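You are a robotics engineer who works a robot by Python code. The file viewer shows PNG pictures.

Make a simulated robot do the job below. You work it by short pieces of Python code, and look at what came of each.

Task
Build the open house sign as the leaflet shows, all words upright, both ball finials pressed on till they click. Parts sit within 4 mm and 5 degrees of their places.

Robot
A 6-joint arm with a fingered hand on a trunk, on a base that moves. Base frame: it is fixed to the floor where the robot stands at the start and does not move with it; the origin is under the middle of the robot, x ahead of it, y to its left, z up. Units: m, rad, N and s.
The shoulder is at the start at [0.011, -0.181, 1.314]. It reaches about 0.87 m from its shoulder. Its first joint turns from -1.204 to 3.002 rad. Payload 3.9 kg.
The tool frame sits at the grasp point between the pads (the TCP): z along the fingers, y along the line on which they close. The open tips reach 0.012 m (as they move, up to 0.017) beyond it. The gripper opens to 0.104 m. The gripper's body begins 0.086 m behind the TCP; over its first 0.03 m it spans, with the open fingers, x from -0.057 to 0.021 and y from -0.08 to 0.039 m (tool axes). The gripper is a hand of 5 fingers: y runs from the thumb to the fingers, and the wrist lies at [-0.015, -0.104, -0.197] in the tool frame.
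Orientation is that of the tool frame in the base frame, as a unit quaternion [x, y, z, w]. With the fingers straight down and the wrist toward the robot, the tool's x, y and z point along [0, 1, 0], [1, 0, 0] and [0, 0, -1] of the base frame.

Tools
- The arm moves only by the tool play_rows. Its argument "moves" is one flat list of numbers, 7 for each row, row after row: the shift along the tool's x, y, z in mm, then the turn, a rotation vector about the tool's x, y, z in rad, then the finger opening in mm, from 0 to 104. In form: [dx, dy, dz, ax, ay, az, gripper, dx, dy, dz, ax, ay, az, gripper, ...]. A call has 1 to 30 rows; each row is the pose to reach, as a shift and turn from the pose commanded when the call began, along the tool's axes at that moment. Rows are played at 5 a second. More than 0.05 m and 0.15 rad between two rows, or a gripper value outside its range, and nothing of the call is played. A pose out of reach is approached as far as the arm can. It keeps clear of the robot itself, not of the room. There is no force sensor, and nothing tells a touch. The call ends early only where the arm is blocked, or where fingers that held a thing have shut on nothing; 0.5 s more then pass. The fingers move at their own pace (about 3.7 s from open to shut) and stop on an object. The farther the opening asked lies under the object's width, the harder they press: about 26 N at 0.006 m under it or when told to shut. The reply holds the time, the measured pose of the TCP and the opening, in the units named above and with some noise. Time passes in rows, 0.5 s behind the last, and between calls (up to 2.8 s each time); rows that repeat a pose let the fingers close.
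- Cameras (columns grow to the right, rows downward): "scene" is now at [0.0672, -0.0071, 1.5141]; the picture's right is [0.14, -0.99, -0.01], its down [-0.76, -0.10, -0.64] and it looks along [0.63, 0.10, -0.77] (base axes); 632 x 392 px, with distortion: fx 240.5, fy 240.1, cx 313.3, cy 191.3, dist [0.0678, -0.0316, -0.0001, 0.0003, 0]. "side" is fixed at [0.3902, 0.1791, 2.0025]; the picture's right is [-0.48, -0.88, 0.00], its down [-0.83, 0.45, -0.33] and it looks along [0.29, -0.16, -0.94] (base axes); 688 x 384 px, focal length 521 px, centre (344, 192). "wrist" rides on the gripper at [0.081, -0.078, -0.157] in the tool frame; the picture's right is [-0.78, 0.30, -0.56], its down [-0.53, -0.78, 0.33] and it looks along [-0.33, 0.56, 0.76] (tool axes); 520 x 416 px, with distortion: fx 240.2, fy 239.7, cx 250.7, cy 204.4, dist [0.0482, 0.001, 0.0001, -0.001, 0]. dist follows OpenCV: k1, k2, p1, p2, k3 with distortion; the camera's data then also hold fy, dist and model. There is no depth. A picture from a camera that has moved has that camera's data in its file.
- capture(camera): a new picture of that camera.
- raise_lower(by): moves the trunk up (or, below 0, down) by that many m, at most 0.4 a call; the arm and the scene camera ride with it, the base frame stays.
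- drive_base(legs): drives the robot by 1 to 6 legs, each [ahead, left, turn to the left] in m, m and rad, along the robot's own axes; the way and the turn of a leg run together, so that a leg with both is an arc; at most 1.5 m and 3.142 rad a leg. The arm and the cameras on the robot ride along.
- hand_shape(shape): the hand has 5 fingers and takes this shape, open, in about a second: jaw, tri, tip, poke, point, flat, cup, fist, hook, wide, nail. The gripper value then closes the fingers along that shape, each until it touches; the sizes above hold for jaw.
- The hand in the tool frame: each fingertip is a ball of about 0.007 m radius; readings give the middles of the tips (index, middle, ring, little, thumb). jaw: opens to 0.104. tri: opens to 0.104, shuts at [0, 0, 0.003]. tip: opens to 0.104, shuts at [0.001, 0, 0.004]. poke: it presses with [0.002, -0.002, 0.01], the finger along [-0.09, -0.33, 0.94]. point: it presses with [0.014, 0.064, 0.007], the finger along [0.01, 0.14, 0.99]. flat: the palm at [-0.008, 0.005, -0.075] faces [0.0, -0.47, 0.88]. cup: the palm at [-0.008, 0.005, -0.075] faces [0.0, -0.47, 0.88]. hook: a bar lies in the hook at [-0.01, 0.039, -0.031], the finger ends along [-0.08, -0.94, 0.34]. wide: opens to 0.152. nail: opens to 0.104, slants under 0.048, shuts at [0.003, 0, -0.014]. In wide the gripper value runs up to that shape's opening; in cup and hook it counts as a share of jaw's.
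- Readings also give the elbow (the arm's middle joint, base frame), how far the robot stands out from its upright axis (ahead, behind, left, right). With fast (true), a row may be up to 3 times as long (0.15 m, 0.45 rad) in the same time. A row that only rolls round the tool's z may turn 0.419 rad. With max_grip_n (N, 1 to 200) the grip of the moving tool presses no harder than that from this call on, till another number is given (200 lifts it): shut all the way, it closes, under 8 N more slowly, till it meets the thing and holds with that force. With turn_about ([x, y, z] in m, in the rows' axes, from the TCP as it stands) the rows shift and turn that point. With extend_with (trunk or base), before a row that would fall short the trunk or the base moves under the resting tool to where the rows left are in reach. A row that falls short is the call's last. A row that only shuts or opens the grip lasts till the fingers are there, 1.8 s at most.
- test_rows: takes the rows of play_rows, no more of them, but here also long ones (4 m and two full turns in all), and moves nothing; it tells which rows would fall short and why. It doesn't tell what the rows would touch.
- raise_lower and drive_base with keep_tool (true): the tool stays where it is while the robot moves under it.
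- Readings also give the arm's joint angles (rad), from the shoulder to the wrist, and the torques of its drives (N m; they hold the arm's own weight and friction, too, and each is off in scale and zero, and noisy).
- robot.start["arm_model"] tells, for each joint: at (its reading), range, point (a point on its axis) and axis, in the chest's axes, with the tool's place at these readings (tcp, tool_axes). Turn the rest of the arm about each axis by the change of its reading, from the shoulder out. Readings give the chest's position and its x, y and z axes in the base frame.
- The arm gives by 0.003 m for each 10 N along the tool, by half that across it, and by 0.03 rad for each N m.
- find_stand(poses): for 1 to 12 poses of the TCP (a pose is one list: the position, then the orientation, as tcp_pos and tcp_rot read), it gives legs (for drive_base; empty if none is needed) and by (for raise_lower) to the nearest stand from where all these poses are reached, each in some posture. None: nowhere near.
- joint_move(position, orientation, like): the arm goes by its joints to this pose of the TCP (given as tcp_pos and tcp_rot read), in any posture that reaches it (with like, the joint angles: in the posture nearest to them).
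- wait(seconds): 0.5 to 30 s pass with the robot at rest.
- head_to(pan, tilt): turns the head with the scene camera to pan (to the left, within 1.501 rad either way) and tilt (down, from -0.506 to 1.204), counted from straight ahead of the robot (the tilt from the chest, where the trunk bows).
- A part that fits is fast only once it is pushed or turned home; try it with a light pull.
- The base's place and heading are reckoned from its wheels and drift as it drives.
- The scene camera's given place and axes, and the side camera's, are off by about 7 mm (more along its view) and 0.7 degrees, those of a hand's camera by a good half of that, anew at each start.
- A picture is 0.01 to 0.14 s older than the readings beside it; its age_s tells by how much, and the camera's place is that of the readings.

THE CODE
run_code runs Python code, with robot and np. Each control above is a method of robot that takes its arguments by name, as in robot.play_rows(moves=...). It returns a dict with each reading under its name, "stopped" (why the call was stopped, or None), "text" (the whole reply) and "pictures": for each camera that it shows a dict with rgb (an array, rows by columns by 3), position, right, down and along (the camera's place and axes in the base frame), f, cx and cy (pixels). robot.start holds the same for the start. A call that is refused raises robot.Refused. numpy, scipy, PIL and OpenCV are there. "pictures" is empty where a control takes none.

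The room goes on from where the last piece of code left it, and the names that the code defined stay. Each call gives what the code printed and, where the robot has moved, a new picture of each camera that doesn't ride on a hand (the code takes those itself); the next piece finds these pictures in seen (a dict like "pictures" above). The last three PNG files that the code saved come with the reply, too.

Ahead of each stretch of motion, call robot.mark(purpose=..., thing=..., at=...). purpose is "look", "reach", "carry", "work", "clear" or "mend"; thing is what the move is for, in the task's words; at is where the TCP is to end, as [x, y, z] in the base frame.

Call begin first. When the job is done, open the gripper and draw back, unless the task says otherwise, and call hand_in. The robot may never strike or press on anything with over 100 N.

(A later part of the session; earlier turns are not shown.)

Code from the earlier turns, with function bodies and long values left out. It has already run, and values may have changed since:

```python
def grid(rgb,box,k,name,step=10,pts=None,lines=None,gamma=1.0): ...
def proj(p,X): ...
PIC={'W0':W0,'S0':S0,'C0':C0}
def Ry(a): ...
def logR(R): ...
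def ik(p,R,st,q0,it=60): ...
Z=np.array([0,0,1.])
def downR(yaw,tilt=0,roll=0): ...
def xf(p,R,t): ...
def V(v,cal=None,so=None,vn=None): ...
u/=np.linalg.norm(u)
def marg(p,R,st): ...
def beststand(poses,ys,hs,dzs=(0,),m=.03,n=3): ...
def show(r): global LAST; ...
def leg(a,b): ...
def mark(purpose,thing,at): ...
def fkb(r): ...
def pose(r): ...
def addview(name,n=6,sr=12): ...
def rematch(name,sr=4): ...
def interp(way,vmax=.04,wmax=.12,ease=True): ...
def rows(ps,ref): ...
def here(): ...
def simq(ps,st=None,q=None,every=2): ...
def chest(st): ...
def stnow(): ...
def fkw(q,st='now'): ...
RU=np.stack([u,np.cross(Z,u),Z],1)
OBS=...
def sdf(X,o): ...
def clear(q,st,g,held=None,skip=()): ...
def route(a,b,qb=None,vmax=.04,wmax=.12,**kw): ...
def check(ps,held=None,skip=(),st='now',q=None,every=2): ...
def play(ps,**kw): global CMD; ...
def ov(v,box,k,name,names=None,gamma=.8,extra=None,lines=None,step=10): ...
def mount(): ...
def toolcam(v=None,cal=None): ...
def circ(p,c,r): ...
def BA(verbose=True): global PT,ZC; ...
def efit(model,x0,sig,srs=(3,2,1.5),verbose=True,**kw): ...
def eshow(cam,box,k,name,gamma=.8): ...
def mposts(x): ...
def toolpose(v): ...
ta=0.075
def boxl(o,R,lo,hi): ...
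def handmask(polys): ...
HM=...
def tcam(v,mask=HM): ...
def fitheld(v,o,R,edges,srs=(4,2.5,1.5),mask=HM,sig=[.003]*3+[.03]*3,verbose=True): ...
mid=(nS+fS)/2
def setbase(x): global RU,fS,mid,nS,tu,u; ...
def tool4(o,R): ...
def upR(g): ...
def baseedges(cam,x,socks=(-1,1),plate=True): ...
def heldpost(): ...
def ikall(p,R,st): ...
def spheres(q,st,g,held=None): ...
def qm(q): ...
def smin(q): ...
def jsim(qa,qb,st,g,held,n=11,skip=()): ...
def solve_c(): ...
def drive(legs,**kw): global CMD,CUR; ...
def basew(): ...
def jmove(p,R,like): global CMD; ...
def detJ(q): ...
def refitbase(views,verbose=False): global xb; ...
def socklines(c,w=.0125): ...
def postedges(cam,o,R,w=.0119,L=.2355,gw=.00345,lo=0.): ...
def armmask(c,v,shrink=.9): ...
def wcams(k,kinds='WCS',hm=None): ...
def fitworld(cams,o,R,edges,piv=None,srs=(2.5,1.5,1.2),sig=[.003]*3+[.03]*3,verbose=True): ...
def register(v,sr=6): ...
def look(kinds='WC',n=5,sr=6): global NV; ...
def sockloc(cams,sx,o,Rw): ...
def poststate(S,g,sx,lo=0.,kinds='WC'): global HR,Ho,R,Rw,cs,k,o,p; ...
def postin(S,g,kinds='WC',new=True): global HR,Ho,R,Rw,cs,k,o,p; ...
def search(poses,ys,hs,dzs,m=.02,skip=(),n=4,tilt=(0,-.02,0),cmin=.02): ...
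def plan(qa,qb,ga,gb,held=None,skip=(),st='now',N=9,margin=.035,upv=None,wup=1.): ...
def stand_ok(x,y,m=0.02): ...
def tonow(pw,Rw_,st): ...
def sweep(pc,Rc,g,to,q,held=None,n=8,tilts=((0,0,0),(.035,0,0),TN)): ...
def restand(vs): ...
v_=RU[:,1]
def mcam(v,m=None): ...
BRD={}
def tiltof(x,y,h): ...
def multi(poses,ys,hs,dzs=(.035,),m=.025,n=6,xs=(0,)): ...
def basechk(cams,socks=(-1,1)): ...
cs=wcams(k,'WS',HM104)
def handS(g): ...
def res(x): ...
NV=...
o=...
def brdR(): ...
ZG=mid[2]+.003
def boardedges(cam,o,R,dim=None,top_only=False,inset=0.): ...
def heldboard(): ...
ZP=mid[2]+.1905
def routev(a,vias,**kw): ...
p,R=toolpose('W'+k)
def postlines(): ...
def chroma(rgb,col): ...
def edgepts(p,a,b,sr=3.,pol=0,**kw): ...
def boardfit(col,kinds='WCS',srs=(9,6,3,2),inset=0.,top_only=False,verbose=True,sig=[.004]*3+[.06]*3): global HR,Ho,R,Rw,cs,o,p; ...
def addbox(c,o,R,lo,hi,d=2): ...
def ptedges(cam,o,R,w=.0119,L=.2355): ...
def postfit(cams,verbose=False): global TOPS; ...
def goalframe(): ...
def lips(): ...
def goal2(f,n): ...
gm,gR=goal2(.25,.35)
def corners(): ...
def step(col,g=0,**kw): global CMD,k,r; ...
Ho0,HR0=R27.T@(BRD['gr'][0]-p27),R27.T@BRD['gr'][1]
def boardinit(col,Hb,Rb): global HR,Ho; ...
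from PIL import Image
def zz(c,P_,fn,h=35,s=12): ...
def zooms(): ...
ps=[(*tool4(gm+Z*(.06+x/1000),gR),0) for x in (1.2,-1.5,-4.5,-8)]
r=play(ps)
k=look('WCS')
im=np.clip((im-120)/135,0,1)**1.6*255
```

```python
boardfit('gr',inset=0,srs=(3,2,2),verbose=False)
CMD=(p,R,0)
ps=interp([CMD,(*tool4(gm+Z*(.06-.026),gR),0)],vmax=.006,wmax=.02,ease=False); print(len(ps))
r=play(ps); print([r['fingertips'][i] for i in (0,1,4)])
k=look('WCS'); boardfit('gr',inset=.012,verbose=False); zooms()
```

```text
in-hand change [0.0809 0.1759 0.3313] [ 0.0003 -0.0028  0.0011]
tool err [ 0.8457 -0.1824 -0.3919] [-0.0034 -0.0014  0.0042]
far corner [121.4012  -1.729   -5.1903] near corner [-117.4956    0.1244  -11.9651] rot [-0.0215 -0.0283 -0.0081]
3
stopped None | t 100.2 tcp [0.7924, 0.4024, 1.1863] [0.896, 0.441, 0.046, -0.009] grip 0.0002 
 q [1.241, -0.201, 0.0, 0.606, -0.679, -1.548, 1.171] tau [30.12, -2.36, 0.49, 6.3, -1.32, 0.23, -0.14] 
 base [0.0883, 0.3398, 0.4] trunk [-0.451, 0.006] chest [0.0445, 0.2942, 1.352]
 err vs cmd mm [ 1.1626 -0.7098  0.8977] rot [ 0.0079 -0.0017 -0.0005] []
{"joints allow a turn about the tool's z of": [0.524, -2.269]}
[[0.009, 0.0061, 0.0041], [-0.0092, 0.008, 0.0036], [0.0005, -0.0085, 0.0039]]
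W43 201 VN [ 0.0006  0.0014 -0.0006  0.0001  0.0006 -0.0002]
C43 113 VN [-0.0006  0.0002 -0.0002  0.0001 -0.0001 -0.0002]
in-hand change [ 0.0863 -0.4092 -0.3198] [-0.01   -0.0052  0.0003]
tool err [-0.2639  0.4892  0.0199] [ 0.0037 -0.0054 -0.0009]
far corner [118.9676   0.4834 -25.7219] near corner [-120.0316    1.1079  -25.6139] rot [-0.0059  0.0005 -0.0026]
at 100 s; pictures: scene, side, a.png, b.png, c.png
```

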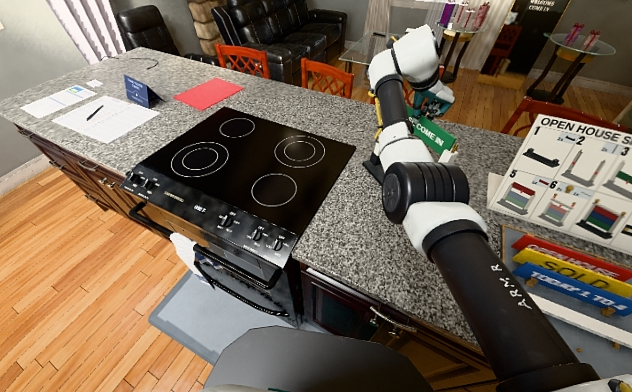

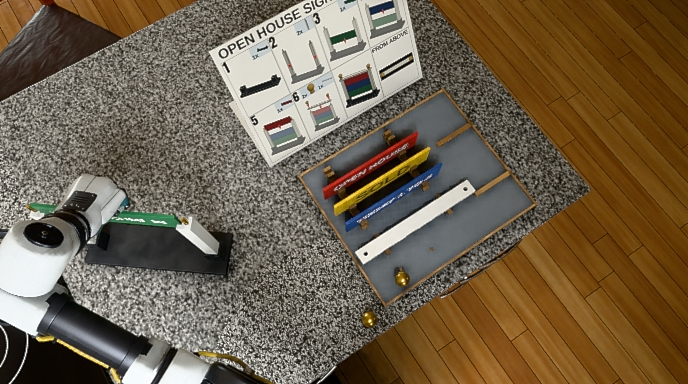

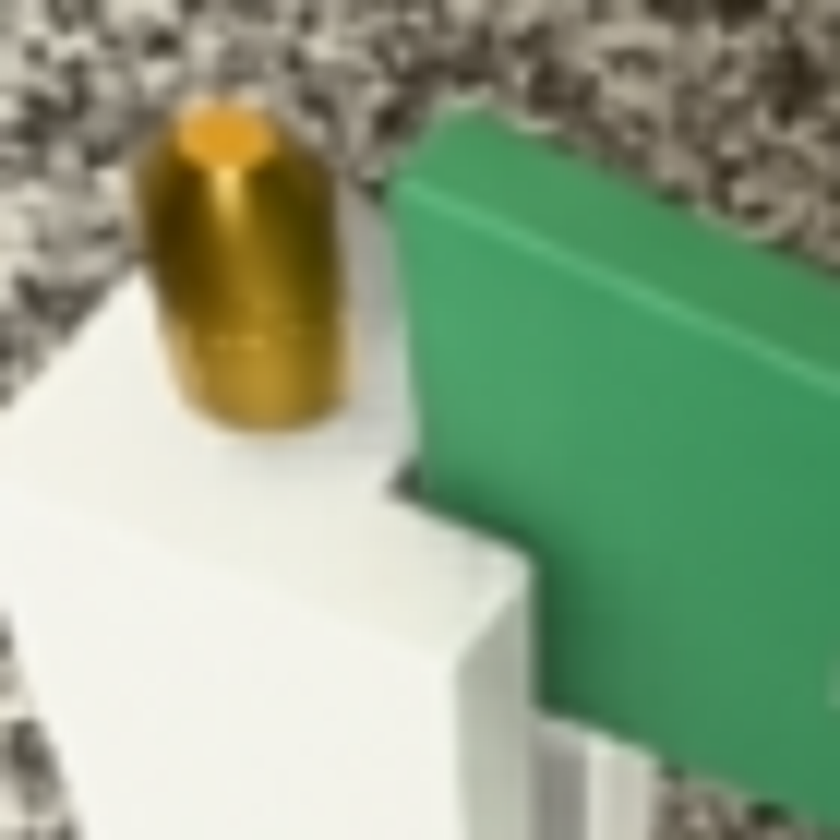

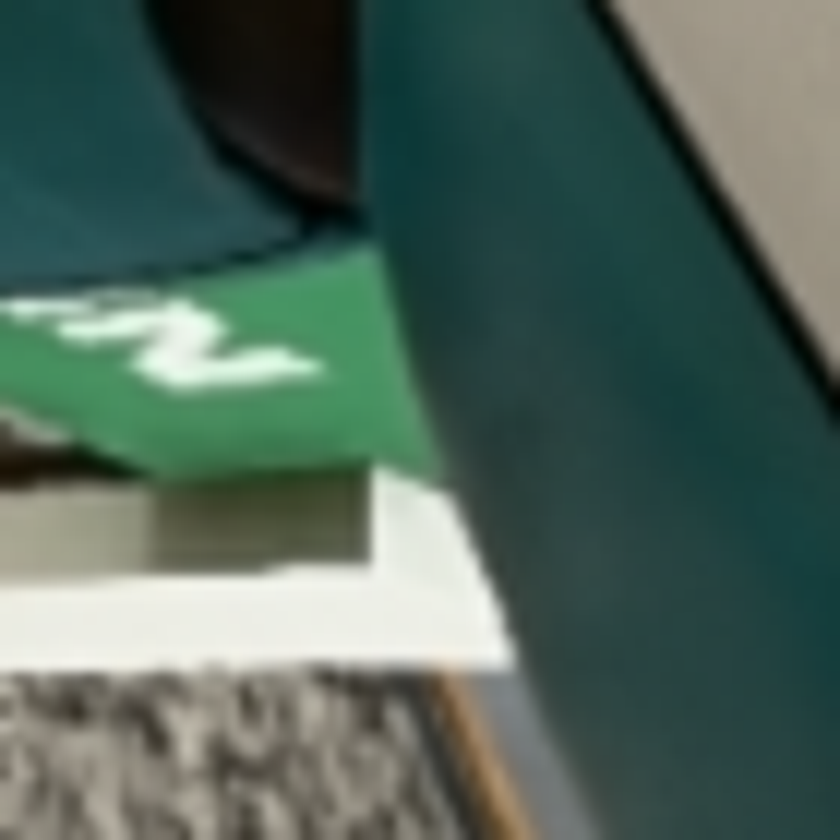

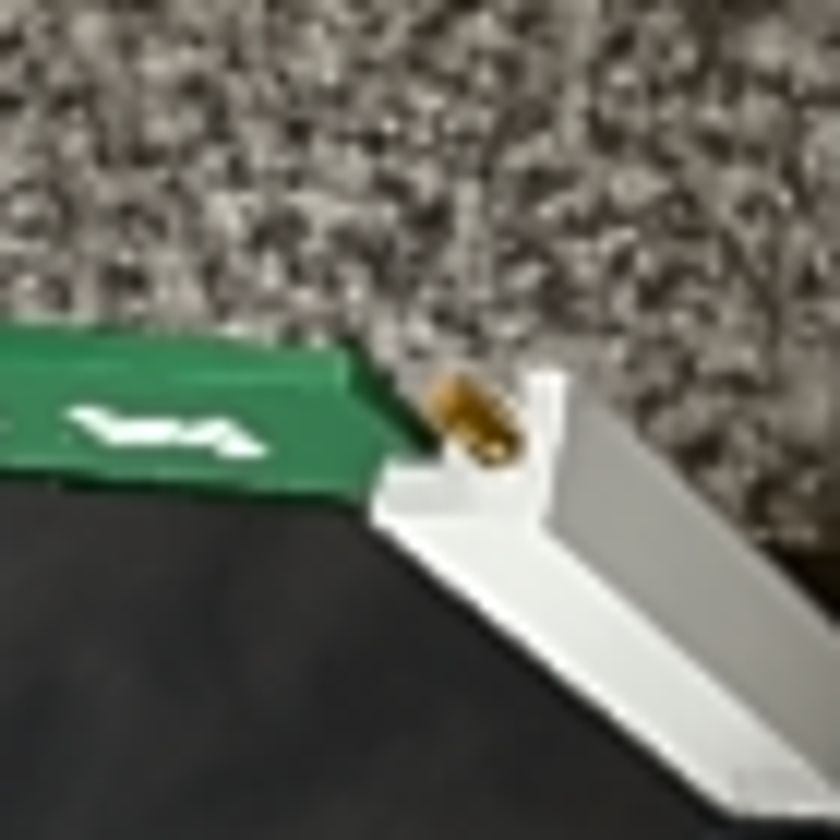

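```python
CMD=(p,R,0)
bot=np.r_[gm[:2],ZG+.06]
ps=interp([CMD,(*tool4(bot,gR),0)],vmax=.014,wmax=.02,ease=True); print(len(ps),ps[-1][0])
print(robot.test_rows(moves=rows(ps,CMD))['text'])
print(list(OBS))
print(check(ps,None))
```

```text
14 [0.7954 0.4068 1.0234]
every row is in reach
fingertips at the last pose, as now bent (base frame): [[0.802, 0.405, 1.019], [0.793, 0.39, 1.019], [0.769, 0.381, 1.086], [0.761, 0.372, 1.091], [0.785, 0.407, 1.019]]
['counter', 'tray', 'rail', 'ball1', 'ball2', 'plate', 'sockN', 'sockF', 'blue', 'yel', 'red', 'leaf', 'postF', 'postN', 'pinF', 'pinN']
0 [0.795 0.407 1.18 ] [ 1.19 -0.21  0.7  -0.69 -1.58  1.14] err 0.0000 clear 0.073 pinN 9
2 [0.795 0.407 1.157] [ 1.15 -0.21  0.71 -0.7  -1.55  1.16] err 0.0000 clear 0.061 postN 9
4 [0.795 0.407 1.13 ] [ 1.11 -0.2   0.7  -0.7  -1.51  1.18] err 0.0000 clear 0.055 postN 9
6 [0.795 0.407 1.104] [ 1.08 -0.2   0.68 -0.71 -1.46  1.21] err 0.0000 clear 0.053 postN 11
8 [0.795 0.407 1.078] [ 1.05 -0.2   0.65 -0.71 -1.41  1.25] err 0.0000 clear 0.049 postN 11
10 [0.795 0.407 1.052] [ 1.03 -0.19  0.6  -0.72 -1.36  1.29] err 0.0000 clear 0.049 postN 11
12 [0.795 0.407 1.029] [ 1.02 -0.19  0.54 -0.73 -1.3   1.33] err 0.0000 clear 0.049 postN 11
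13 [0.795 0.407 1.023] [ 1.01 -0.19  0.53 -0.73 -1.29  1.34] err 0.0001 clear 0.049 postN 11
[ 1.0144 -0.1853  0.      0.5307 -0.7281 -1.2919  1.3365]
at 100 s; pictures: scene, side
```

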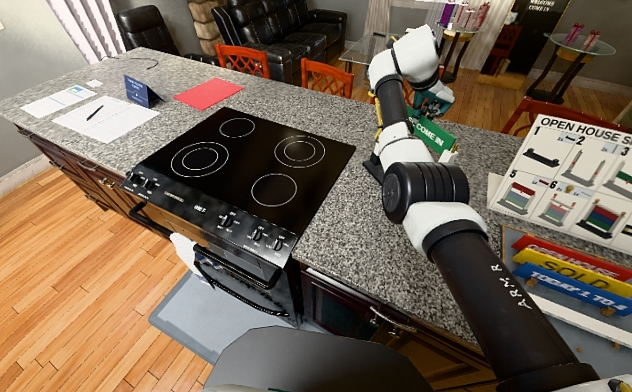

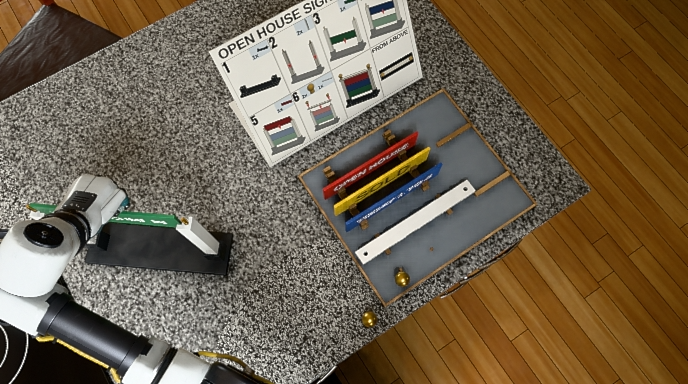

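```python
ps=interp([CMD,(*tool4(bot+Z*.004,gR),0)],vmax=.014,wmax=.02,ease=True)
r=play(ps); print([r['fingertips'][i] for i in (0,1,4)])
k=look('WCS'); boardfit('gr',inset=.012,verbose=False)
print('bottom over floor',(o[2]-.06-ZG)*1000)
def big(v,fn='a.png'): Image.fromarray(PIC[v]['rgb'].astype(np.uint8)).resize((PIC[v]['rgb'].shape[1]*2,PIC[v]['rgb'].shape[0]*2),Image.LANCZOS).save(fn)
big('W'+k)
```

```text
stopped None | t 103.9 tcp [0.7911, 0.4009, 1.028] [0.895, 0.443, 0.046, -0.015] grip 0.0002 
 q [1.054, -0.18, 0.0, 0.457, -0.721, -1.264, 1.358] tau [28.56, -2.89, 0.55, 6.41, -1.32, 0.09, -0.13] 
 base [0.0883, 0.3398, 0.4] trunk [-0.451, 0.006] chest [0.0444, 0.2943, 1.352]
 err vs cmd mm [-0.3749 -2.0222  0.4149] rot [ 0.0083 -0.0013  0.0032] []
{"joints allow a turn about the tool's z of": [0.349, -2.094]}
[[0.009, 0.0061, 0.0041], [-0.0085, 0.0076, 0.0031], [0.0003, -0.0083, 0.0034]]
W44 134 VN [-0.0007  0.0005 -0.0015  0.0011  0.0003  0.0009]
C44 138 VN [-0.0006  0.0002 -0.      0.     -0.     -0.0002]
in-hand change [0.2862 0.9645 0.694 ] [ 0.0189 -0.0219  0.0091]
tool err [-1.5254  0.4261 -0.1931] [ 0.0008 -0.0055  0.0029]
far corner [ 117.0186    0.422  -186.1334] near corner [-121.9511    1.6196 -182.5218] rot [ 0.0217  0.0151 -0.0052]
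bottom over floor 3.1514443347875343
at 104 s; pictures: scene, side, a.png
```

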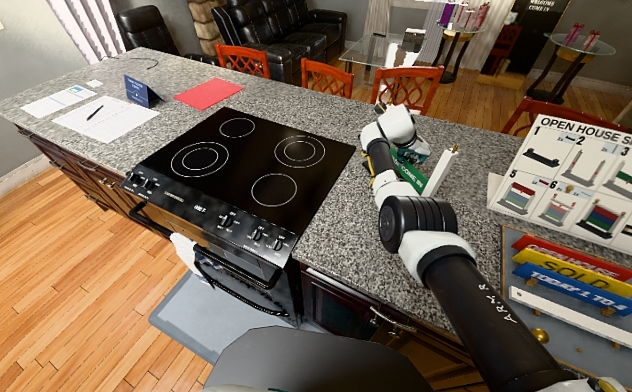

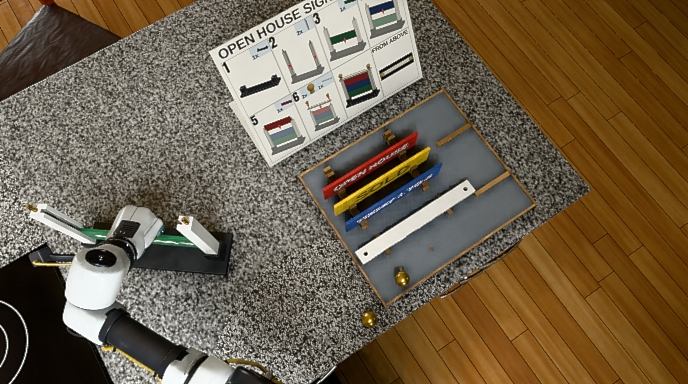

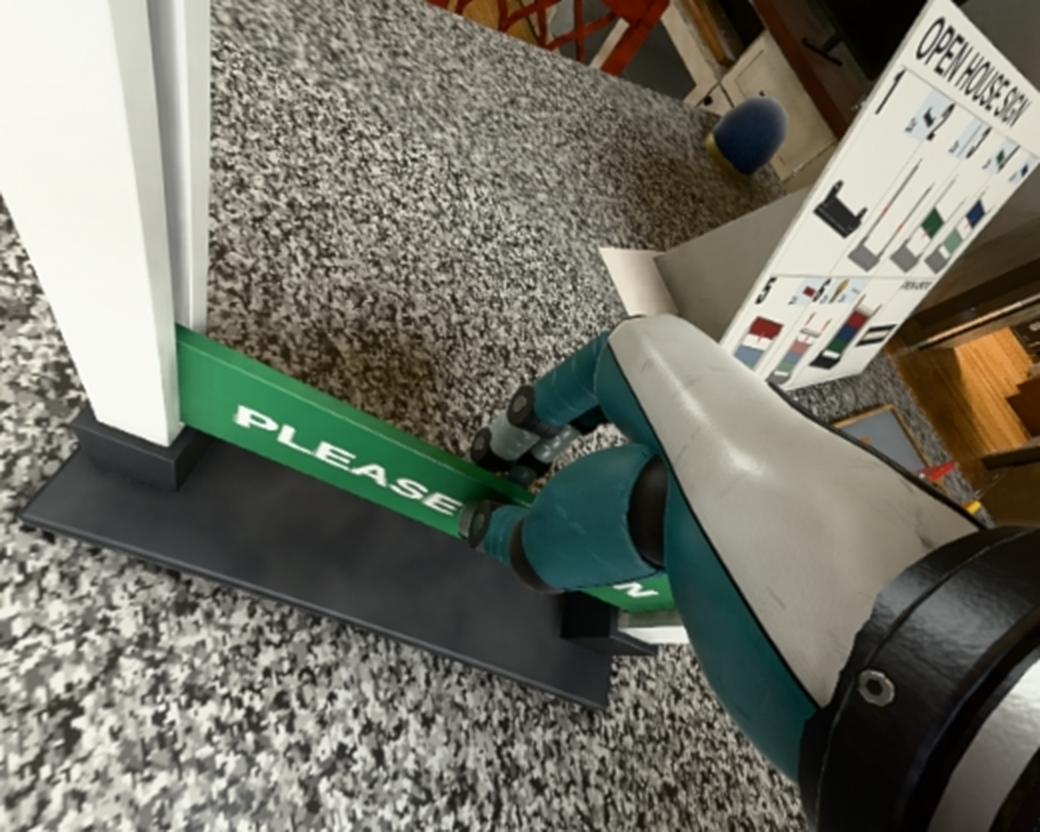

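```python
b=basew(); print(b)
Rg=downR(ta-.003)@Ry(np.radians(8))
picks={'blue':(BRD['blue'][0]-Z*.013,Rg),'red':(BRD['red'][0]-Z*.013,Rg),'rail':(np.array([.576,-.094,.943]),Rg)}
Rs=brdR()@HR0.T
pl={'top':(np.r_[mid[:2],ZP+.06+.025],Rs),'low':(np.r_[mid[:2],ZG+.107],Rs)}
for xy in ((b[0],b[1]),(.095,.30),(.098,.25)):
  for h in (0,5,10,14,18,23,28,33):
    st=(xy[0],xy[1],np.radians(h),.035,tiltof(xy[0],xy[1],np.radians(h))); s=f'{np.round(xy,3)} {h} {np.round(st[4][:2],3)}'
    for n,(p_,R_) in {**picks,**pl}.items():
        q,e,_=ik(p_,R_,st,[.4,.9,0,1.1,.95,-1.05,0] if n in picks else [1.25,-.2,0,.8,-.6,-1.62,1.05],it=60)
        s+=f' | {n} e{e*1000:.0f} s{smin(q):.3f} q2 {q[1]:.2f} q4 {q[3]:.2f}'
    print(s)
```

```text
[0.092  0.3457 0.3974]
[0.092 0.346] 0 [ 0.032 -0.015] | blue e0 s0.109 q2 0.49 q4 1.42 | red e0 s0.063 q2 0.35 q4 0.86 | rail e0 s0.105 q2 0.66 q4 1.63 | top e142 s0.039 q2 -0.40 q4 0.43 | low e151 s0.021 q2 -0.40 q4 0.25
[0.092 0.346] 5 [ 0.034 -0.012] | blue e0 s0.102 q2 0.66 q4 1.53 | red e0 s0.078 q2 0.47 q4 1.04 | rail e0 s0.083 q2 0.87 q4 1.71 | top e77 s0.039 q2 -0.40 q4 0.43 | low e90 s0.016 q2 -0.40 q4 0.20
[0.092 0.346] 10 [ 0.035 -0.009] | blue e0 s0.083 q2 0.86 q4 1.63 | red e0 s0.085 q2 0.61 q4 1.19 | rail e0 s0.045 q2 1.17 q4 1.79 | top e81 s0.007 q2 -0.40 q4 0.14 | low e4 s0.002 q2 -0.39 q4 0.03
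[0.092 0.346] 14 [ 0.036 -0.007] | blue e0 s0.056 q2 1.09 q4 1.70 | red e0 s0.084 q2 0.74 q4 1.29 | rail e73 s0.041 q2 1.21 q4 1.83 | top e0 s0.029 q2 -0.36 q4 0.34 | low e0 s0.039 q2 -0.35 q4 0.41
[0.092 0.346] 18 [ 0.036 -0.004] | blue e27 s0.024 q2 1.33 q4 1.75 | red e0 s0.075 q2 0.90 q4 1.39 | rail e157 s0.043 q2 1.22 q4 1.88 | top e0 s0.055 q2 -0.30 q4 0.58 | low e0 s0.061 q2 -0.29 q4 0.62
[0.092 0.346] 23 [ 0.03 -0.01] | blue e129 s0.031 q2 1.31 q4 1.78 | red e0 s0.057 q2 1.09 q4 1.39 | rail e96 s0.005 q2 1.46 q4 1.23 | top e0 s0.070 q2 -0.20 q4 0.72 | low e0 s0.076 q2 -0.19 q4 0.75
[0.092 0.346] 28 [ 0.024 -0.019] | blue e189 s0.037 q2 1.28 q4 1.77 | red e0 s0.033 q2 1.31 q4 1.37 | rail e116 s0.004 q2 1.46 q4 1.26 | top e0 s0.080 q2 -0.09 q4 0.82 | low e0 s0.084 q2 -0.08 q4 0.85
[0.092 0.346] 33 [ 0.016 -0.027] | blue e218 s0.044 q2 1.25 q4 1.70 | red e3 s0.000 q2 1.81 q4 1.14 | rail e274 s0.012 q2 1.60 q4 1.07 | top e0 s0.089 q2 0.04 q4 0.92 | low e0 s0.093 q2 0.03 q4 0.95
[0.095 0.3  ] 0 [ 0.032 -0.015] | blue e0 s0.123 q2 0.40 q4 1.52 | red e0 s0.084 q2 0.28 q4 1.02 | rail e0 s0.112 q2 0.56 q4 1.73 | top e199 s0.040 q2 -0.40 q4 0.43 | low e210 s0.016 q2 -0.40 q4 0.19
[0.095 0.3  ] 5 [ 0.034 -0.012] | blue e0 s0.113 q2 0.56 q4 1.63 | red e0 s0.095 q2 0.40 q4 1.18 | rail e0 s0.091 q2 0.75 q4 1.81 | top e142 s0.004 q2 -0.40 q4 0.03 | low e144 s0.021 q2 -0.40 q4 0.24
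[0.095 0.3  ] 10 [ 0.035 -0.009] | blue e0 s0.092 q2 0.75 q4 1.72 | red e0 s0.100 q2 0.54 q4 1.31 | rail e0 s0.059 q2 1.02 q4 1.88 | top e78 s0.004 q2 -0.40 q4 0.03 | low e152 s0.005 q2 -0.40 q4 0.09
[0.095 0.3  ] 14 [ 0.036 -0.007] | blue e0 s0.068 q2 0.96 q4 1.79 | red e0 s0.097 q2 0.67 q4 1.41 | rail e5 s0.000 q2 1.44 q4 1.88 | top e26 s0.004 q2 -0.40 q4 0.03 | low e50 s0.008 q2 -0.40 q4 0.13
[0.095 0.3  ] 18 [ 0.036 -0.004] | blue e0 s0.016 q2 1.34 q4 1.85 | red e0 s0.086 q2 0.82 q4 1.49 | rail e161 s0.039 q2 1.19 q4 2.01 | top e1 s0.000 q2 -0.35 q4 0.07 | low e0 s0.023 q2 -0.34 q4 0.26
[0.095 0.3  ] 23 [ 0.037 -0.001] | blue e168 s0.027 q2 1.29 q4 1.97 | red e0 s0.059 q2 1.07 q4 1.59 | rail e241 s0.041 q2 1.19 q4 2.04 | top e0 s0.051 q2 -0.29 q4 0.54 | low e0 s0.058 q2 -0.28 q4 0.58
[0.095 0.3  ] 28 [0.037 0.002] | blue e302 s0.025 q2 1.31 q4 2.10 | red e41 s0.007 q2 1.45 q4 1.67 | rail e100 s0.001 q2 1.44 q4 1.41 | top e0 s0.073 q2 -0.21 q4 0.74 | low e0 s0.079 q2 -0.20 q4 0.78
[0.095 0.3  ] 33 [0.032 0.005] | blue e399 s0.028 q2 1.28 q4 2.19 | red e193 s0.027 q2 1.34 q4 1.78 | rail e124 s0.027 q2 1.71 q4 1.65 | top e0 s0.093 q2 -0.12 q4 0.93 | low e0 s0.098 q2 -0.11 q4 0.97
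[0.098 0.25 ] 0 [ 0.032 -0.015] | blue e0 s0.135 q2 0.27 q4 1.60 | red e0 s0.100 q2 0.19 q4 1.14 | rail e0 s0.116 q2 0.41 q4 1.81 | top e261 s0.040 q2 -0.40 q4 0.43 | low e235 s0.012 q2 -0.40 q4 0.14
[0.098 0.25 ] 5 [ 0.034 -0.012] | blue e0 s0.121 q2 0.42 q4 1.70 | red e0 s0.110 q2 0.30 q4 1.27 | rail e0 s0.099 q2 0.59 q4 1.89 | top e194 s0.040 q2 -0.40 q4 0.43 | low e205 s0.016 q2 -0.40 q4 0.19
[0.098 0.25 ] 10 [ 0.035 -0.009] | blue e0 s0.102 q2 0.60 q4 1.80 | red e0 s0.114 q2 0.44 q4 1.40 | rail e0 s0.075 q2 0.82 q4 1.96 | top e138 s0.004 q2 -0.40 q4 0.03 | low e129 s0.025 q2 -0.40 q4 0.28
[0.098 0.25 ] 14 [ 0.036 -0.007] | blue e0 s0.082 q2 0.78 q4 1.87 | red e0 s0.111 q2 0.56 q4 1.49 | rail e0 s0.041 q2 1.08 q4 2.01 | top e88 s0.004 q2 -0.40 q4 0.03 | low e93 s0.025 q2 -0.40 q4 0.28
[0.098 0.25 ] 18 [ 0.036 -0.004] | blue e0 s0.052 q2 1.03 q4 1.93 | red e0 s0.100 q2 0.70 q4 1.57 | rail e57 s0.010 q2 1.53 q4 2.00 | top e42 s0.004 q2 -0.40 q4 0.03 | low e21 s0.002 q2 -0.40 q4 0.03
[0.098 0.25 ] 23 [ 0.037 -0.001] | blue e92 s0.036 q2 1.16 q4 2.01 | red e0 s0.074 q2 0.93 q4 1.67 | rail e328 s0.026 q2 1.28 q4 2.27 | top e66 s0.009 q2 -0.34 q4 0.16 | low e4 s0.002 q2 -0.32 q4 0.03
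[0.098 0.25 ] 28 [0.037 0.002] | blue e290 s0.021 q2 1.31 q4 2.18 | red e0 s0.014 q2 1.36 q4 1.75 | rail e341 s0.034 q2 1.17 q4 2.26 | top e0 s0.037 q2 -0.27 q4 0.41 | low e0 s0.046 q2 -0.26 q4 0.47
[0.098 0.25 ] 33 [0.031 0.005] | blue e401 s0.022 q2 1.30 q4 2.28 | red e183 s0.022 q2 1.35 q4 1.87 | rail e116 s0.002 q2 1.41 q4 1.68 | top e0 s0.069 q2 -0.18 q4 0.71 | low e0 s0.075 q2 -0.18 q4 0.74
at 104 s; pictures: none, as the robot has not moved
```

```python
CMD=(p,R,0)
pt,Rt=tool4(bot-Z*.0005,gR)
r=play([(pt,Rt,0)])
up1=pt+Z*.05+v_*.004
mark('clear','green board',up1)
r=play([(pt,Rt,20),(pt+Z*.008,Rt,20),(pt+Z*.026,Rt,20),(up1,Rt,20)])
k=look('WCS'); big('W'+k)
p,R=toolpose('W'+k); cs=wcams(k,'WCS',HM)
for c in cs: c['img']=chroma(c['rgb'],'gr')
og,Rgw=fitworld(cs,bot,gR,lambda c,o,R:boardedges(c,o,R,inset=.012),piv=bot,srs=(5,3,2),sig=[.004]*3+[.01,.03,.03],verbose=False)
print((og-bot)@gR*1000,logR(Rgw@gR.T)@gR)
basechk(wcams(k,'WS',HM))
```

```text
stopped None | t 104.8 tcp [0.7921, 0.402, 1.0245] [0.895, 0.443, 0.058, -0.007] grip 0.0002 
 q [1.037, -0.183, 0.0, 0.469, -0.747, -1.243, 1.377] tau [28.55, -2.81, 0.53, 6.21, -1.25, 0.18, -0.18] 
 base [0.0883, 0.3398, 0.4] trunk [-0.451, 0.006] chest [0.0442, 0.2942, 1.352]
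 err vs cmd mm [ 1.2244 -1.3264  0.7324] rot [-0.0007 -0.001  -0.0055] []
{"joints allow a turn about the tool's z of": [0.349, -2.094]}
stopped None | t 106.7 tcp [0.7884, 0.4042, 1.0734] [0.895, 0.443, 0.055, -0.005] grip 0.0211 
 q [1.056, -0.201, 0.0, 0.59, -0.731, -1.363, 1.286] tau [28.81, -2.42, 0.38, 6.22, -1.15, 0.26, -0.17] 
 base [0.0883, 0.3399, 0.4] trunk [-0.451, 0.006] chest [0.0438, 0.2944, 1.352]
 err vs cmd mm [ 0.8453 -1.3682 -0.367 ] rot [-0.0069  0.0026 -0.0057] []
{"joints allow a turn about the tool's z of": [0.524, -2.269]}
W45 151 VN [ 0.0009  0.0011 -0.0003  0.     -0.0003  0.002 ]
C45 139 VN [-0.0006  0.0003  0.      0.0002 -0.     -0.0002]
[-0.0246 -0.4511 -1.2025] [ 0.0101  0.0189 -0.0067]
base moved [-0.5383 -0.1052] 0.0001758401839252695
at 107 s; pictures: scene, side, a.png
```

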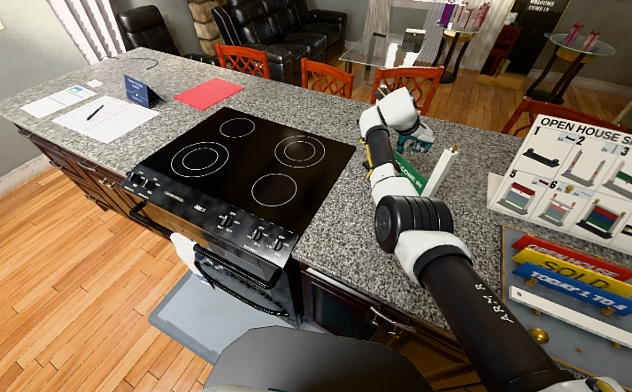

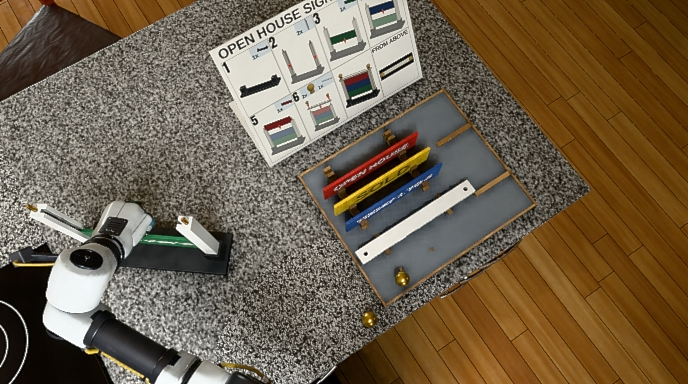

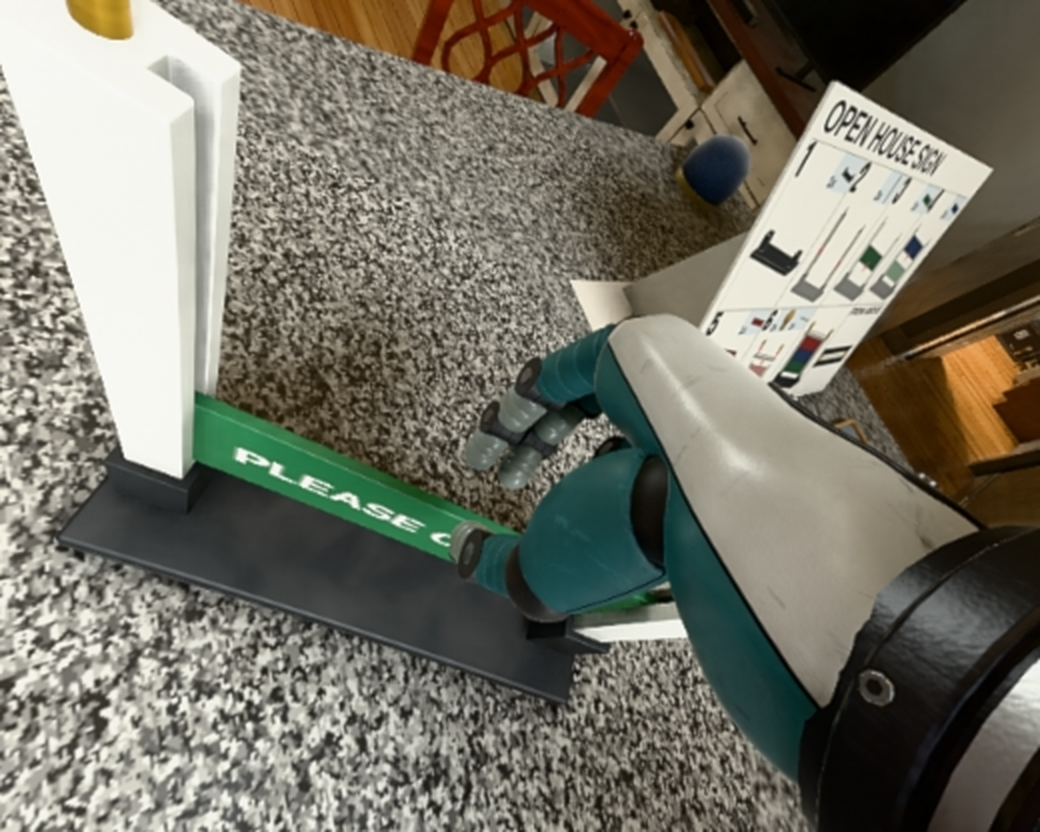

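```python
print(OBS['blue'],OBS['postN'])
OBS['gr']=None; OBS.pop('gr')
import copy
```

```text
(array([ 0.6429, -0.0746,  0.9577]), array([[ 0.9972, -0.0749,  0.    ],
       [ 0.0749,  0.9972,  0.    ],
       [ 0.    ,  0.    ,  1.    ]]), array([0.003, 0.12 , 0.03 ])) (array([0.7239, 0.3026, 1.0478]), array([[ 0.5605, -0.8281,  0.    ],
       [ 0.8281,  0.5605,  0.    ],
       [ 0.    ,  0.    ,  1.    ]]), array([0.012, 0.012, 0.118]))
at 107 s; pictures: none, as the robot has not moved
```

```python
OBS['sgr']=(np.r_[mid[:2],ZG+.03],RU,np.array([.12,.003,.03]))
b=basew(); stB=(b[0],b[1],np.radians(9.5),.035,tiltof(b[0],b[1],np.radians(9.5)))
gB=BRD['blue'][0]-Z*.013
pc,Rc=tonow(gB+Z*.085,Rg,stB); print(pc)
CMD=(p,R,20)
ps=route(CMD,(pc,Rc,18),qb=[.4,.9,0,1.5,.95,-1.3,0],N=12,margin=.045); print(len(ps))
q=check(ps); print(robot.test_rows(moves=rows(ps,CMD))['text'])
sweep(pc,Rc,18,stB[:3],q,tilts=(stB[4],))
```

```text
[0.7247 0.063  1.0597]
13
0 [0.801 0.404 1.084] [ 1.02 -0.18  0.72 -0.68 -1.39  1.21] err 0.0000 clear 0.035 sgr 4
2 [0.837 0.365 1.13 ] [ 1.05 -0.04  0.88 -0.39 -1.38  1.01] err 0.0000 clear 0.044 pinN 12
4 [0.85  0.292 1.132] [ 0.94  0.17  1.12 -0.   -1.36  0.78] err 0.0000 clear 0.056 postN 10
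6 [0.832 0.219 1.109] [ 0.76  0.38  1.33  0.32 -1.34  0.6 ] err 0.0001 clear 0.078 pinN 16
8 [0.798 0.153 1.086] [ 0.56  0.61  1.49  0.61 -1.3   0.45] err 0.0000 clear 0.088 leaf 6
10 [0.752 0.093 1.068] [ 0.36  0.84  1.62  0.86 -1.26  0.31] err 0.0000 clear 0.078 red 4
12 [0.725 0.063 1.06 ] [ 0.24  0.98  1.67  0.99 -1.23  0.23] err 0.0000 clear 0.060 red 4
every row is in reach
fingertips at the last pose, as now bent (base frame): [[0.734, 0.073, 1.059], [0.739, 0.056, 1.058], [0.724, 0.026, 1.114], [0.726, 0.014, 1.119], [0.703, 0.054, 1.059]]
[0.092 0.346] [0.725 0.063 1.06 ] | e0 q2 0.93 q6 -1.29 0.060 red
[0.092 0.346] [0.715 0.042 1.06 ] | e0 q2 0.93 q6 -1.29 0.058 red
[0.092 0.346] [0.705 0.022 1.06 ] | e0 q2 0.94 q6 -1.28 0.057 red
[0.092 0.346] [0.694 0.002 1.06 ] | e0 q2 0.95 q6 -1.28 0.058 red
[0.092 0.346] [ 0.682 -0.018  1.06 ] | e0 q2 0.95 q6 -1.27 0.059 yel
[0.092 0.346] [ 0.669 -0.037  1.06 ] | e0 q2 0.96 q6 -1.27 0.058 yel
[0.092 0.346] [ 0.657 -0.056  1.06 ] | e0 q2 0.97 q6 -1.26 0.058 yel
[0.092 0.346] [ 0.643 -0.075  1.06 ] | e0 q2 0.98 q6 -1.26 0.060 blue
at 107 s; pictures: scene, side
```

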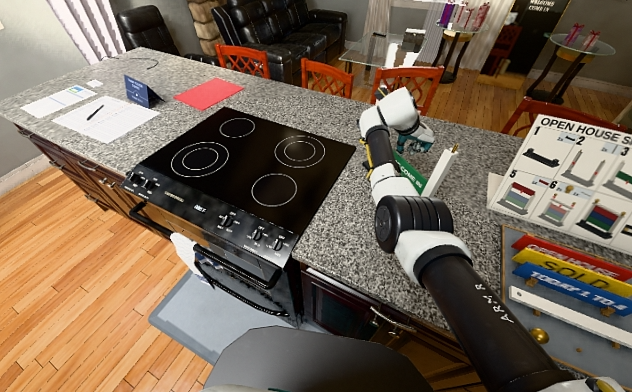

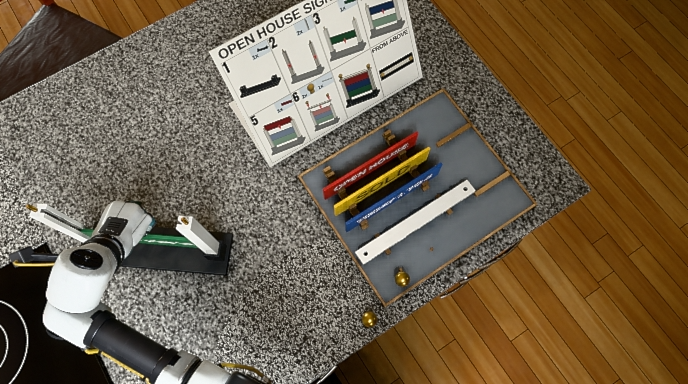

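```python
ps=route(CMD,(pc,Rc,18),qb=[.4,.9,0,1.5,.95,-1.3,0],N=12,margin=.06); q=check(ps); print(robot.test_rows(moves=rows(ps,CMD))['text'])
mark('reach','blue board',gB)
r=play(ps)
k=look('WCS'); p,R=toolpose('W'+k); print((p-CMD[0])*1000)
cs=wcams(k,'CS',HM)
for c in cs: c['img']=chroma(c['rgb'],'gr')
og,Rgw=fitworld(cs,bot,gR,lambda c,o,R:boardedges(c,o,R,inset=.012),piv=bot,srs=(3,2,2),sig=[.004,.004,.004]+[.01,.03,.03],verbose=False)
print((og-bot)@gR*1000,logR(Rgw@gR.T)@gR)
grid(PIC['C'+k]['rgb'],(350,90,480,250),6,'a.png',step=0); big('W'+k,'b.png')
```

```text
0 [0.799 0.413 1.085] [ 1.03 -0.2   0.71 -0.69 -1.38  1.21] err 0.0000 clear 0.037 sgr 1
2 [0.832 0.4   1.136] [ 1.07 -0.1   0.84 -0.44 -1.34  1.01] err 0.0000 clear 0.064 pinN 12
4 [0.855 0.334 1.158] [ 1.    0.09  1.07 -0.07 -1.33  0.78] err 0.0000 clear 0.060 pinN 12
6 [0.846 0.259 1.135] [ 0.84  0.3   1.27  0.24 -1.32  0.61] err 0.0001 clear 0.070 postN 10
8 [0.818 0.19  1.107] [ 0.66  0.5   1.44  0.51 -1.3   0.48] err 0.0000 clear 0.091 leaf 9
10 [0.778 0.126 1.082] [ 0.47  0.72  1.57  0.75 -1.27  0.36] err 0.0000 clear 0.103 leaf 6
12 [0.735 0.074 1.063] [ 0.28  0.94  1.66  0.95 -1.24  0.25] err 0.0000 clear 0.065 red 4
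13 [0.725 0.063 1.06 ] [ 0.24  0.98  1.67  0.99 -1.23  0.23] err 0.0000 clear 0.060 red 4
every row is in reach
fingertips at the last pose, as now bent (base frame): [[0.734, 0.073, 1.059], [0.739, 0.056, 1.058], [0.724, 0.026, 1.114], [0.726, 0.014, 1.119], [0.703, 0.054, 1.059]]
stopped None | t 110.0 tcp [0.7225, 0.061, 1.0667] [0.591, 0.803, 0.051, -0.057] grip 0.0194 
 q [0.288, 0.941, 0.0, 1.66, 0.956, -1.26, 0.222] tau [16.17, 12.02, 0.52, 3.92, -0.78, 0.6, -0.21] 
 base [0.0883, 0.3398, 0.4] trunk [-0.451, 0.006] chest [0.0433, 0.2901, 1.3516]
 err vs cmd mm [0.8708 2.0104 6.7766] rot [ 0.0167 -0.01   -0.0054] []
{"joints allow a turn about the tool's z of": [1.571, -1.396]}
W46 174 VN [-0.0007  0.0008 -0.0004 -0.0004 -0.0008 -0.0001]
C46 267 VN [-0.0006  0.0003 -0.      0.0002  0.0001 -0.    ]
[-0.4883  2.4276  6.3113]
[ 0.0012 -0.434  -0.4221] [0.0296 0.0009 0.0022]
at 110 s; pictures: scene, side, a.png, b.png
```

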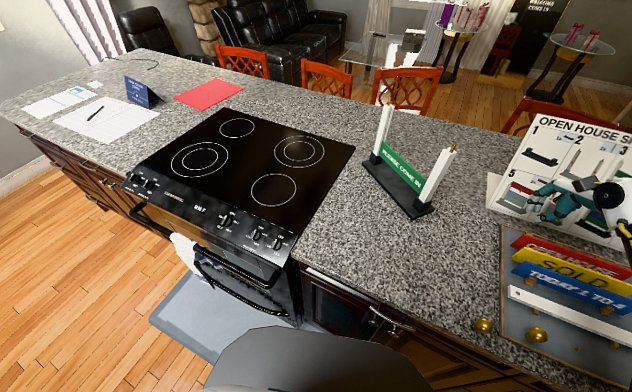

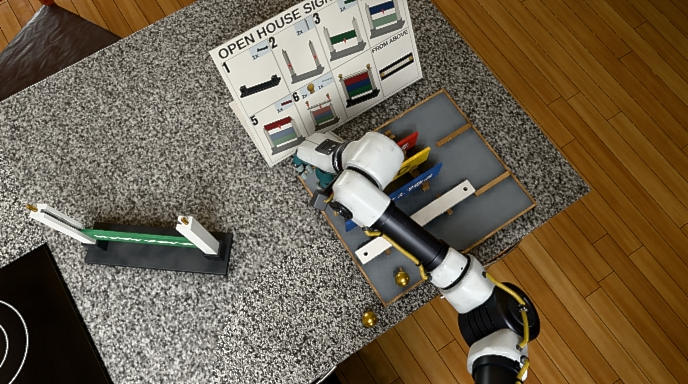

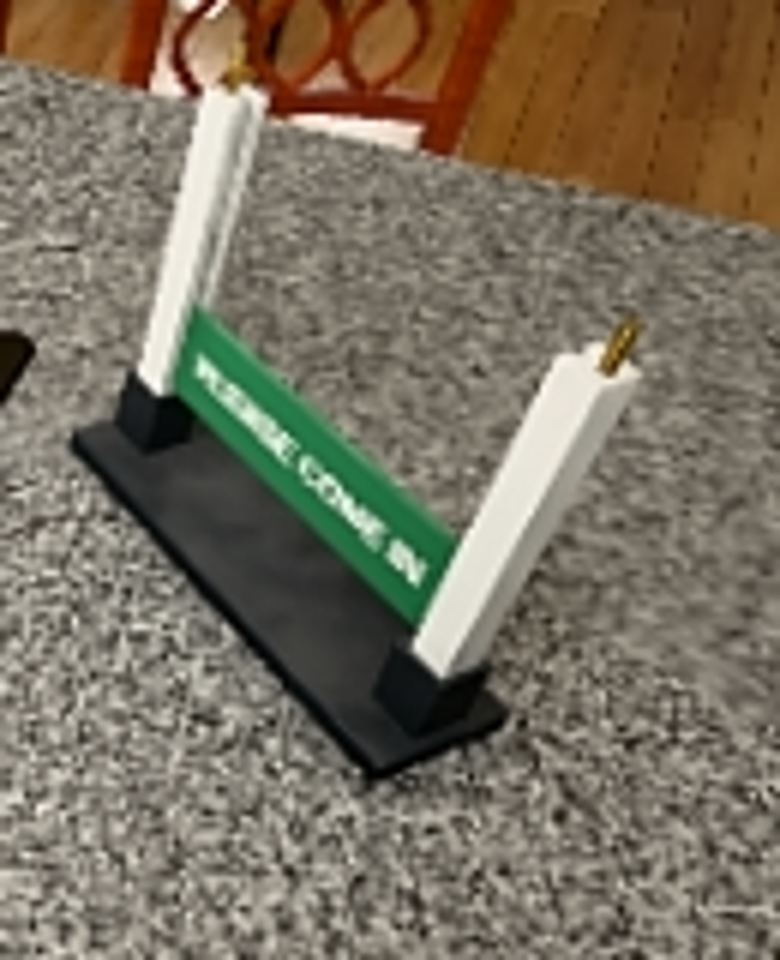

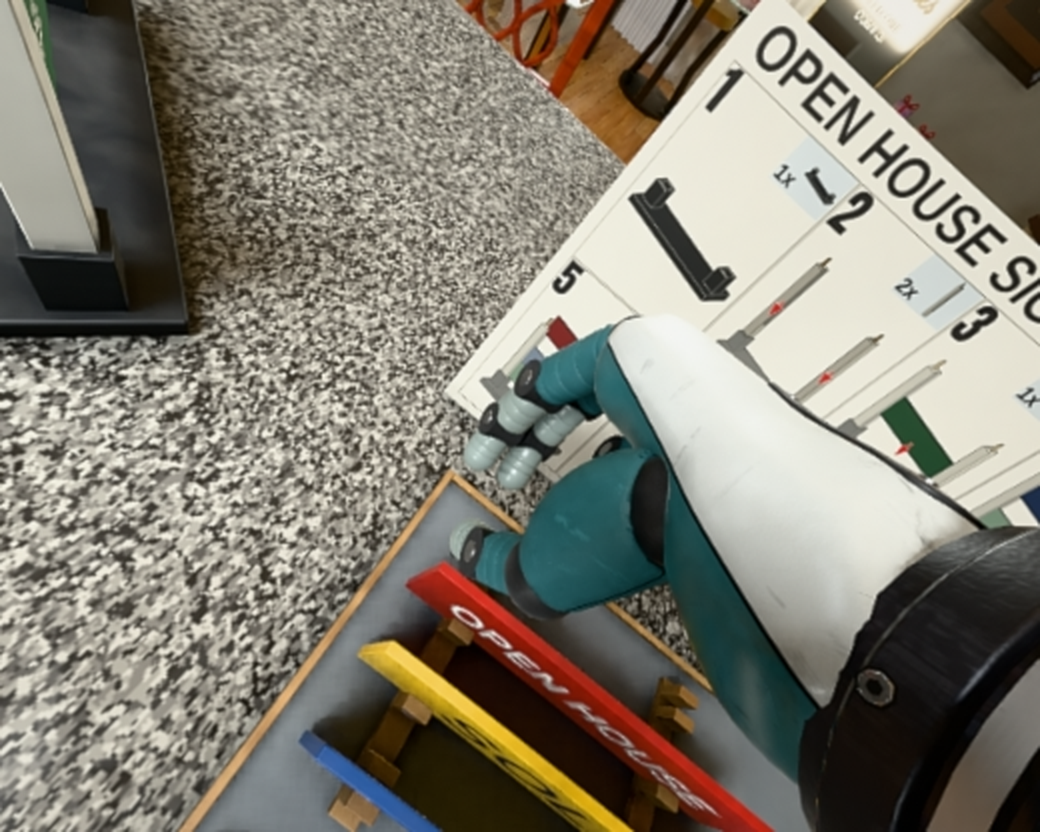

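```python
def go(h,xy=None,**kw):
    global NV,k,p,R,CMD
    b=basew(); to=(b[0],b[1],np.radians(h)) if xy is None else (xy[0],xy[1],np.radians(h))
    r=drive([leg(b,to)],**kw); NV+=1; k=str(NV); addview('W'+k,sr=16); addview('C'+k,sr=16); addview('S'+k); restand(['W'+k,'C'+k])
    p,R=toolpose('W'+k); CMD=(p,R,CMD[2]); print('tool',p)
go(9.5); big('W'+k)
print((p-gB)*1000,logR(R@Rg.T))
```

```text
stopped None | t 111.9 tcp [0.641, -0.0761, 1.0594] [0.68, 0.73, 0.048, -0.053] grip 0.0194 
 q [0.25, 0.958, 0.0, 1.728, 0.941, -1.274, 0.276] tau [15.04, 12.56, 0.41, 4.07, -0.82, 0.45, -0.1] 
 base [0.0898, 0.3404, 0.176] trunk [-0.451, 0.006] chest [0.0433, 0.2887, 1.3503]
 chest z axis [-0.0131, -0.0354, 0.9993]
W47 41 (array([0.0032, 0.006 ]), np.float64(0.9442799091339111))
C47 254 (array([0.0006, 0.0013]), np.float64(0.765814334154129))
stand 6 [ 0.003   0.0044  0.0002 -0.0012  0.0001 -0.0049] {'W47': (37, array([ 0.    , -0.0002, -0.0001, -0.0059,  0.0028, -0.0016])), 'C47': (248, array([ 0.0001,  0.0001, -0.0001,  0.0005, -0.001 ,  0.0007]))} [0.0928 0.3448 0.1711]
tool [ 0.6418 -0.0743  1.0604]
[-1.1207  0.3463 85.7117] [-0.0023  0.0046 -0.0053]
at 112 s; pictures: scene, side, a.png
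```

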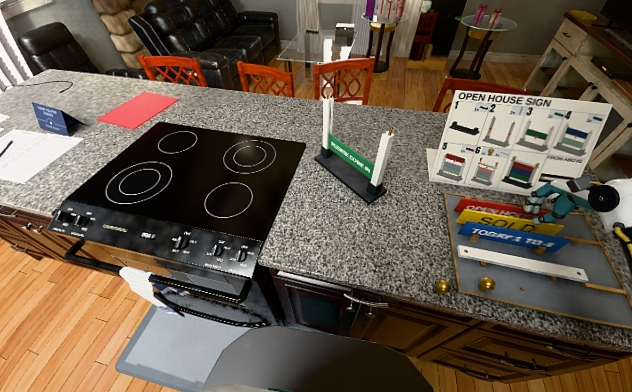

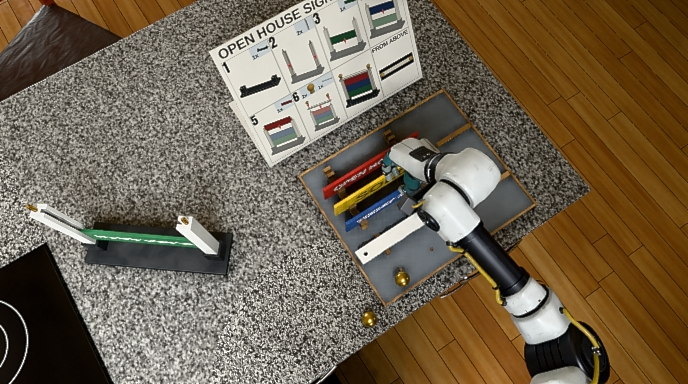

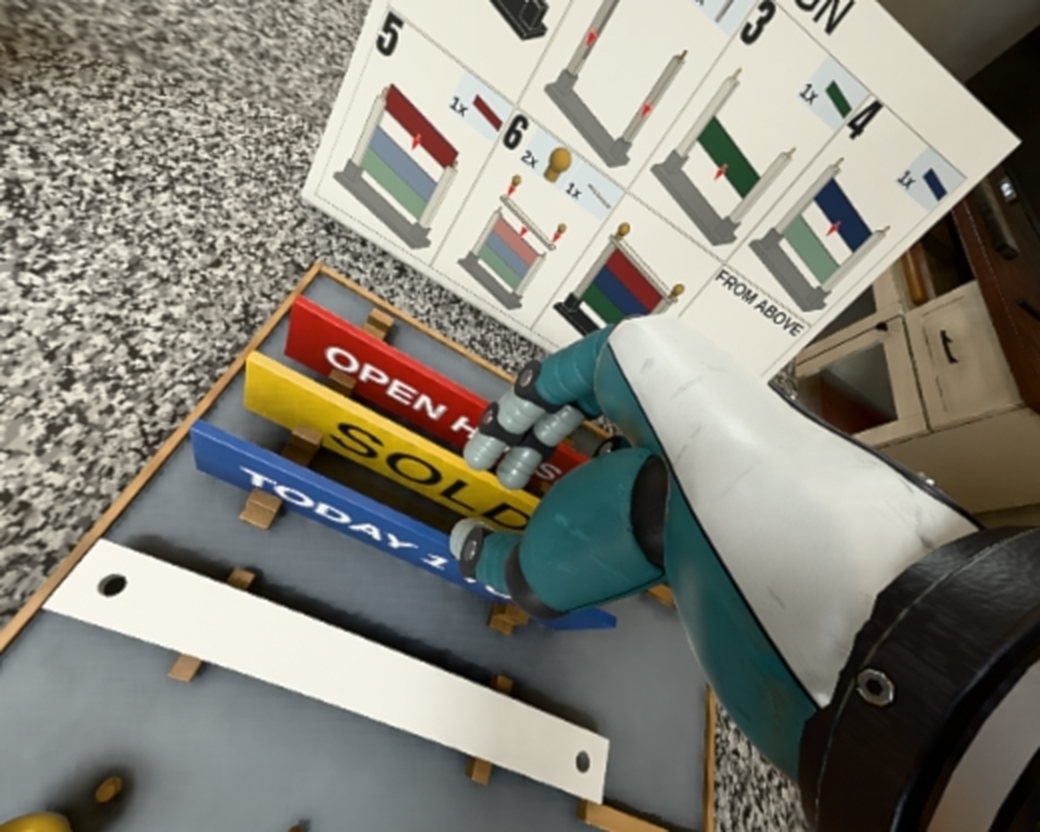

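```python
cs=wcams(k,'WC',HM)+wcams('46','W',HM)+wcams('45','S',HM)
for c in cs: c['img']=chroma(c['rgb'],'blue')
ob,Rb=fitworld(cs,*BRD['blue'],lambda c,o,R:boardedges(c,o,R,top_only=True),piv=BRD['blue'][0],srs=(4,3,2),sig=[.003]*3+[.01,.01,.02],verbose=True)
print((ob-BRD['blue'][0])*1000,logR(Rb@BRD['blue'][1].T))
ov('W'+k,(80,190,320,330),5,'a.png',names=[],lines=boxl(ob,Rb,(-.1195,-.003,-.06),(.1195,.003,0)),step=0)
```

```text
fit [-0.0011 -0.001   0.0014  0.0098  0.0033  0.0021] 
 sd [0.0001 0.0003 0.0003 0.0039 0.0086 0.0013] 
 edges [(4, -0.11), (60, -0.01), (4, -0.73), (3, 0.15), (25, -0.06), (24, -0.03), (2, -0.26), (3, 0.18), None, (21, -0.1), None, (3, 0.15), (26, 0.25), (27, 0.44), (3, -0.15), (3, 0.19)]
[-1.1472 -0.9544  1.4301] [0.0098 0.0033 0.0021]
at 112 s; pictures: a.png
```

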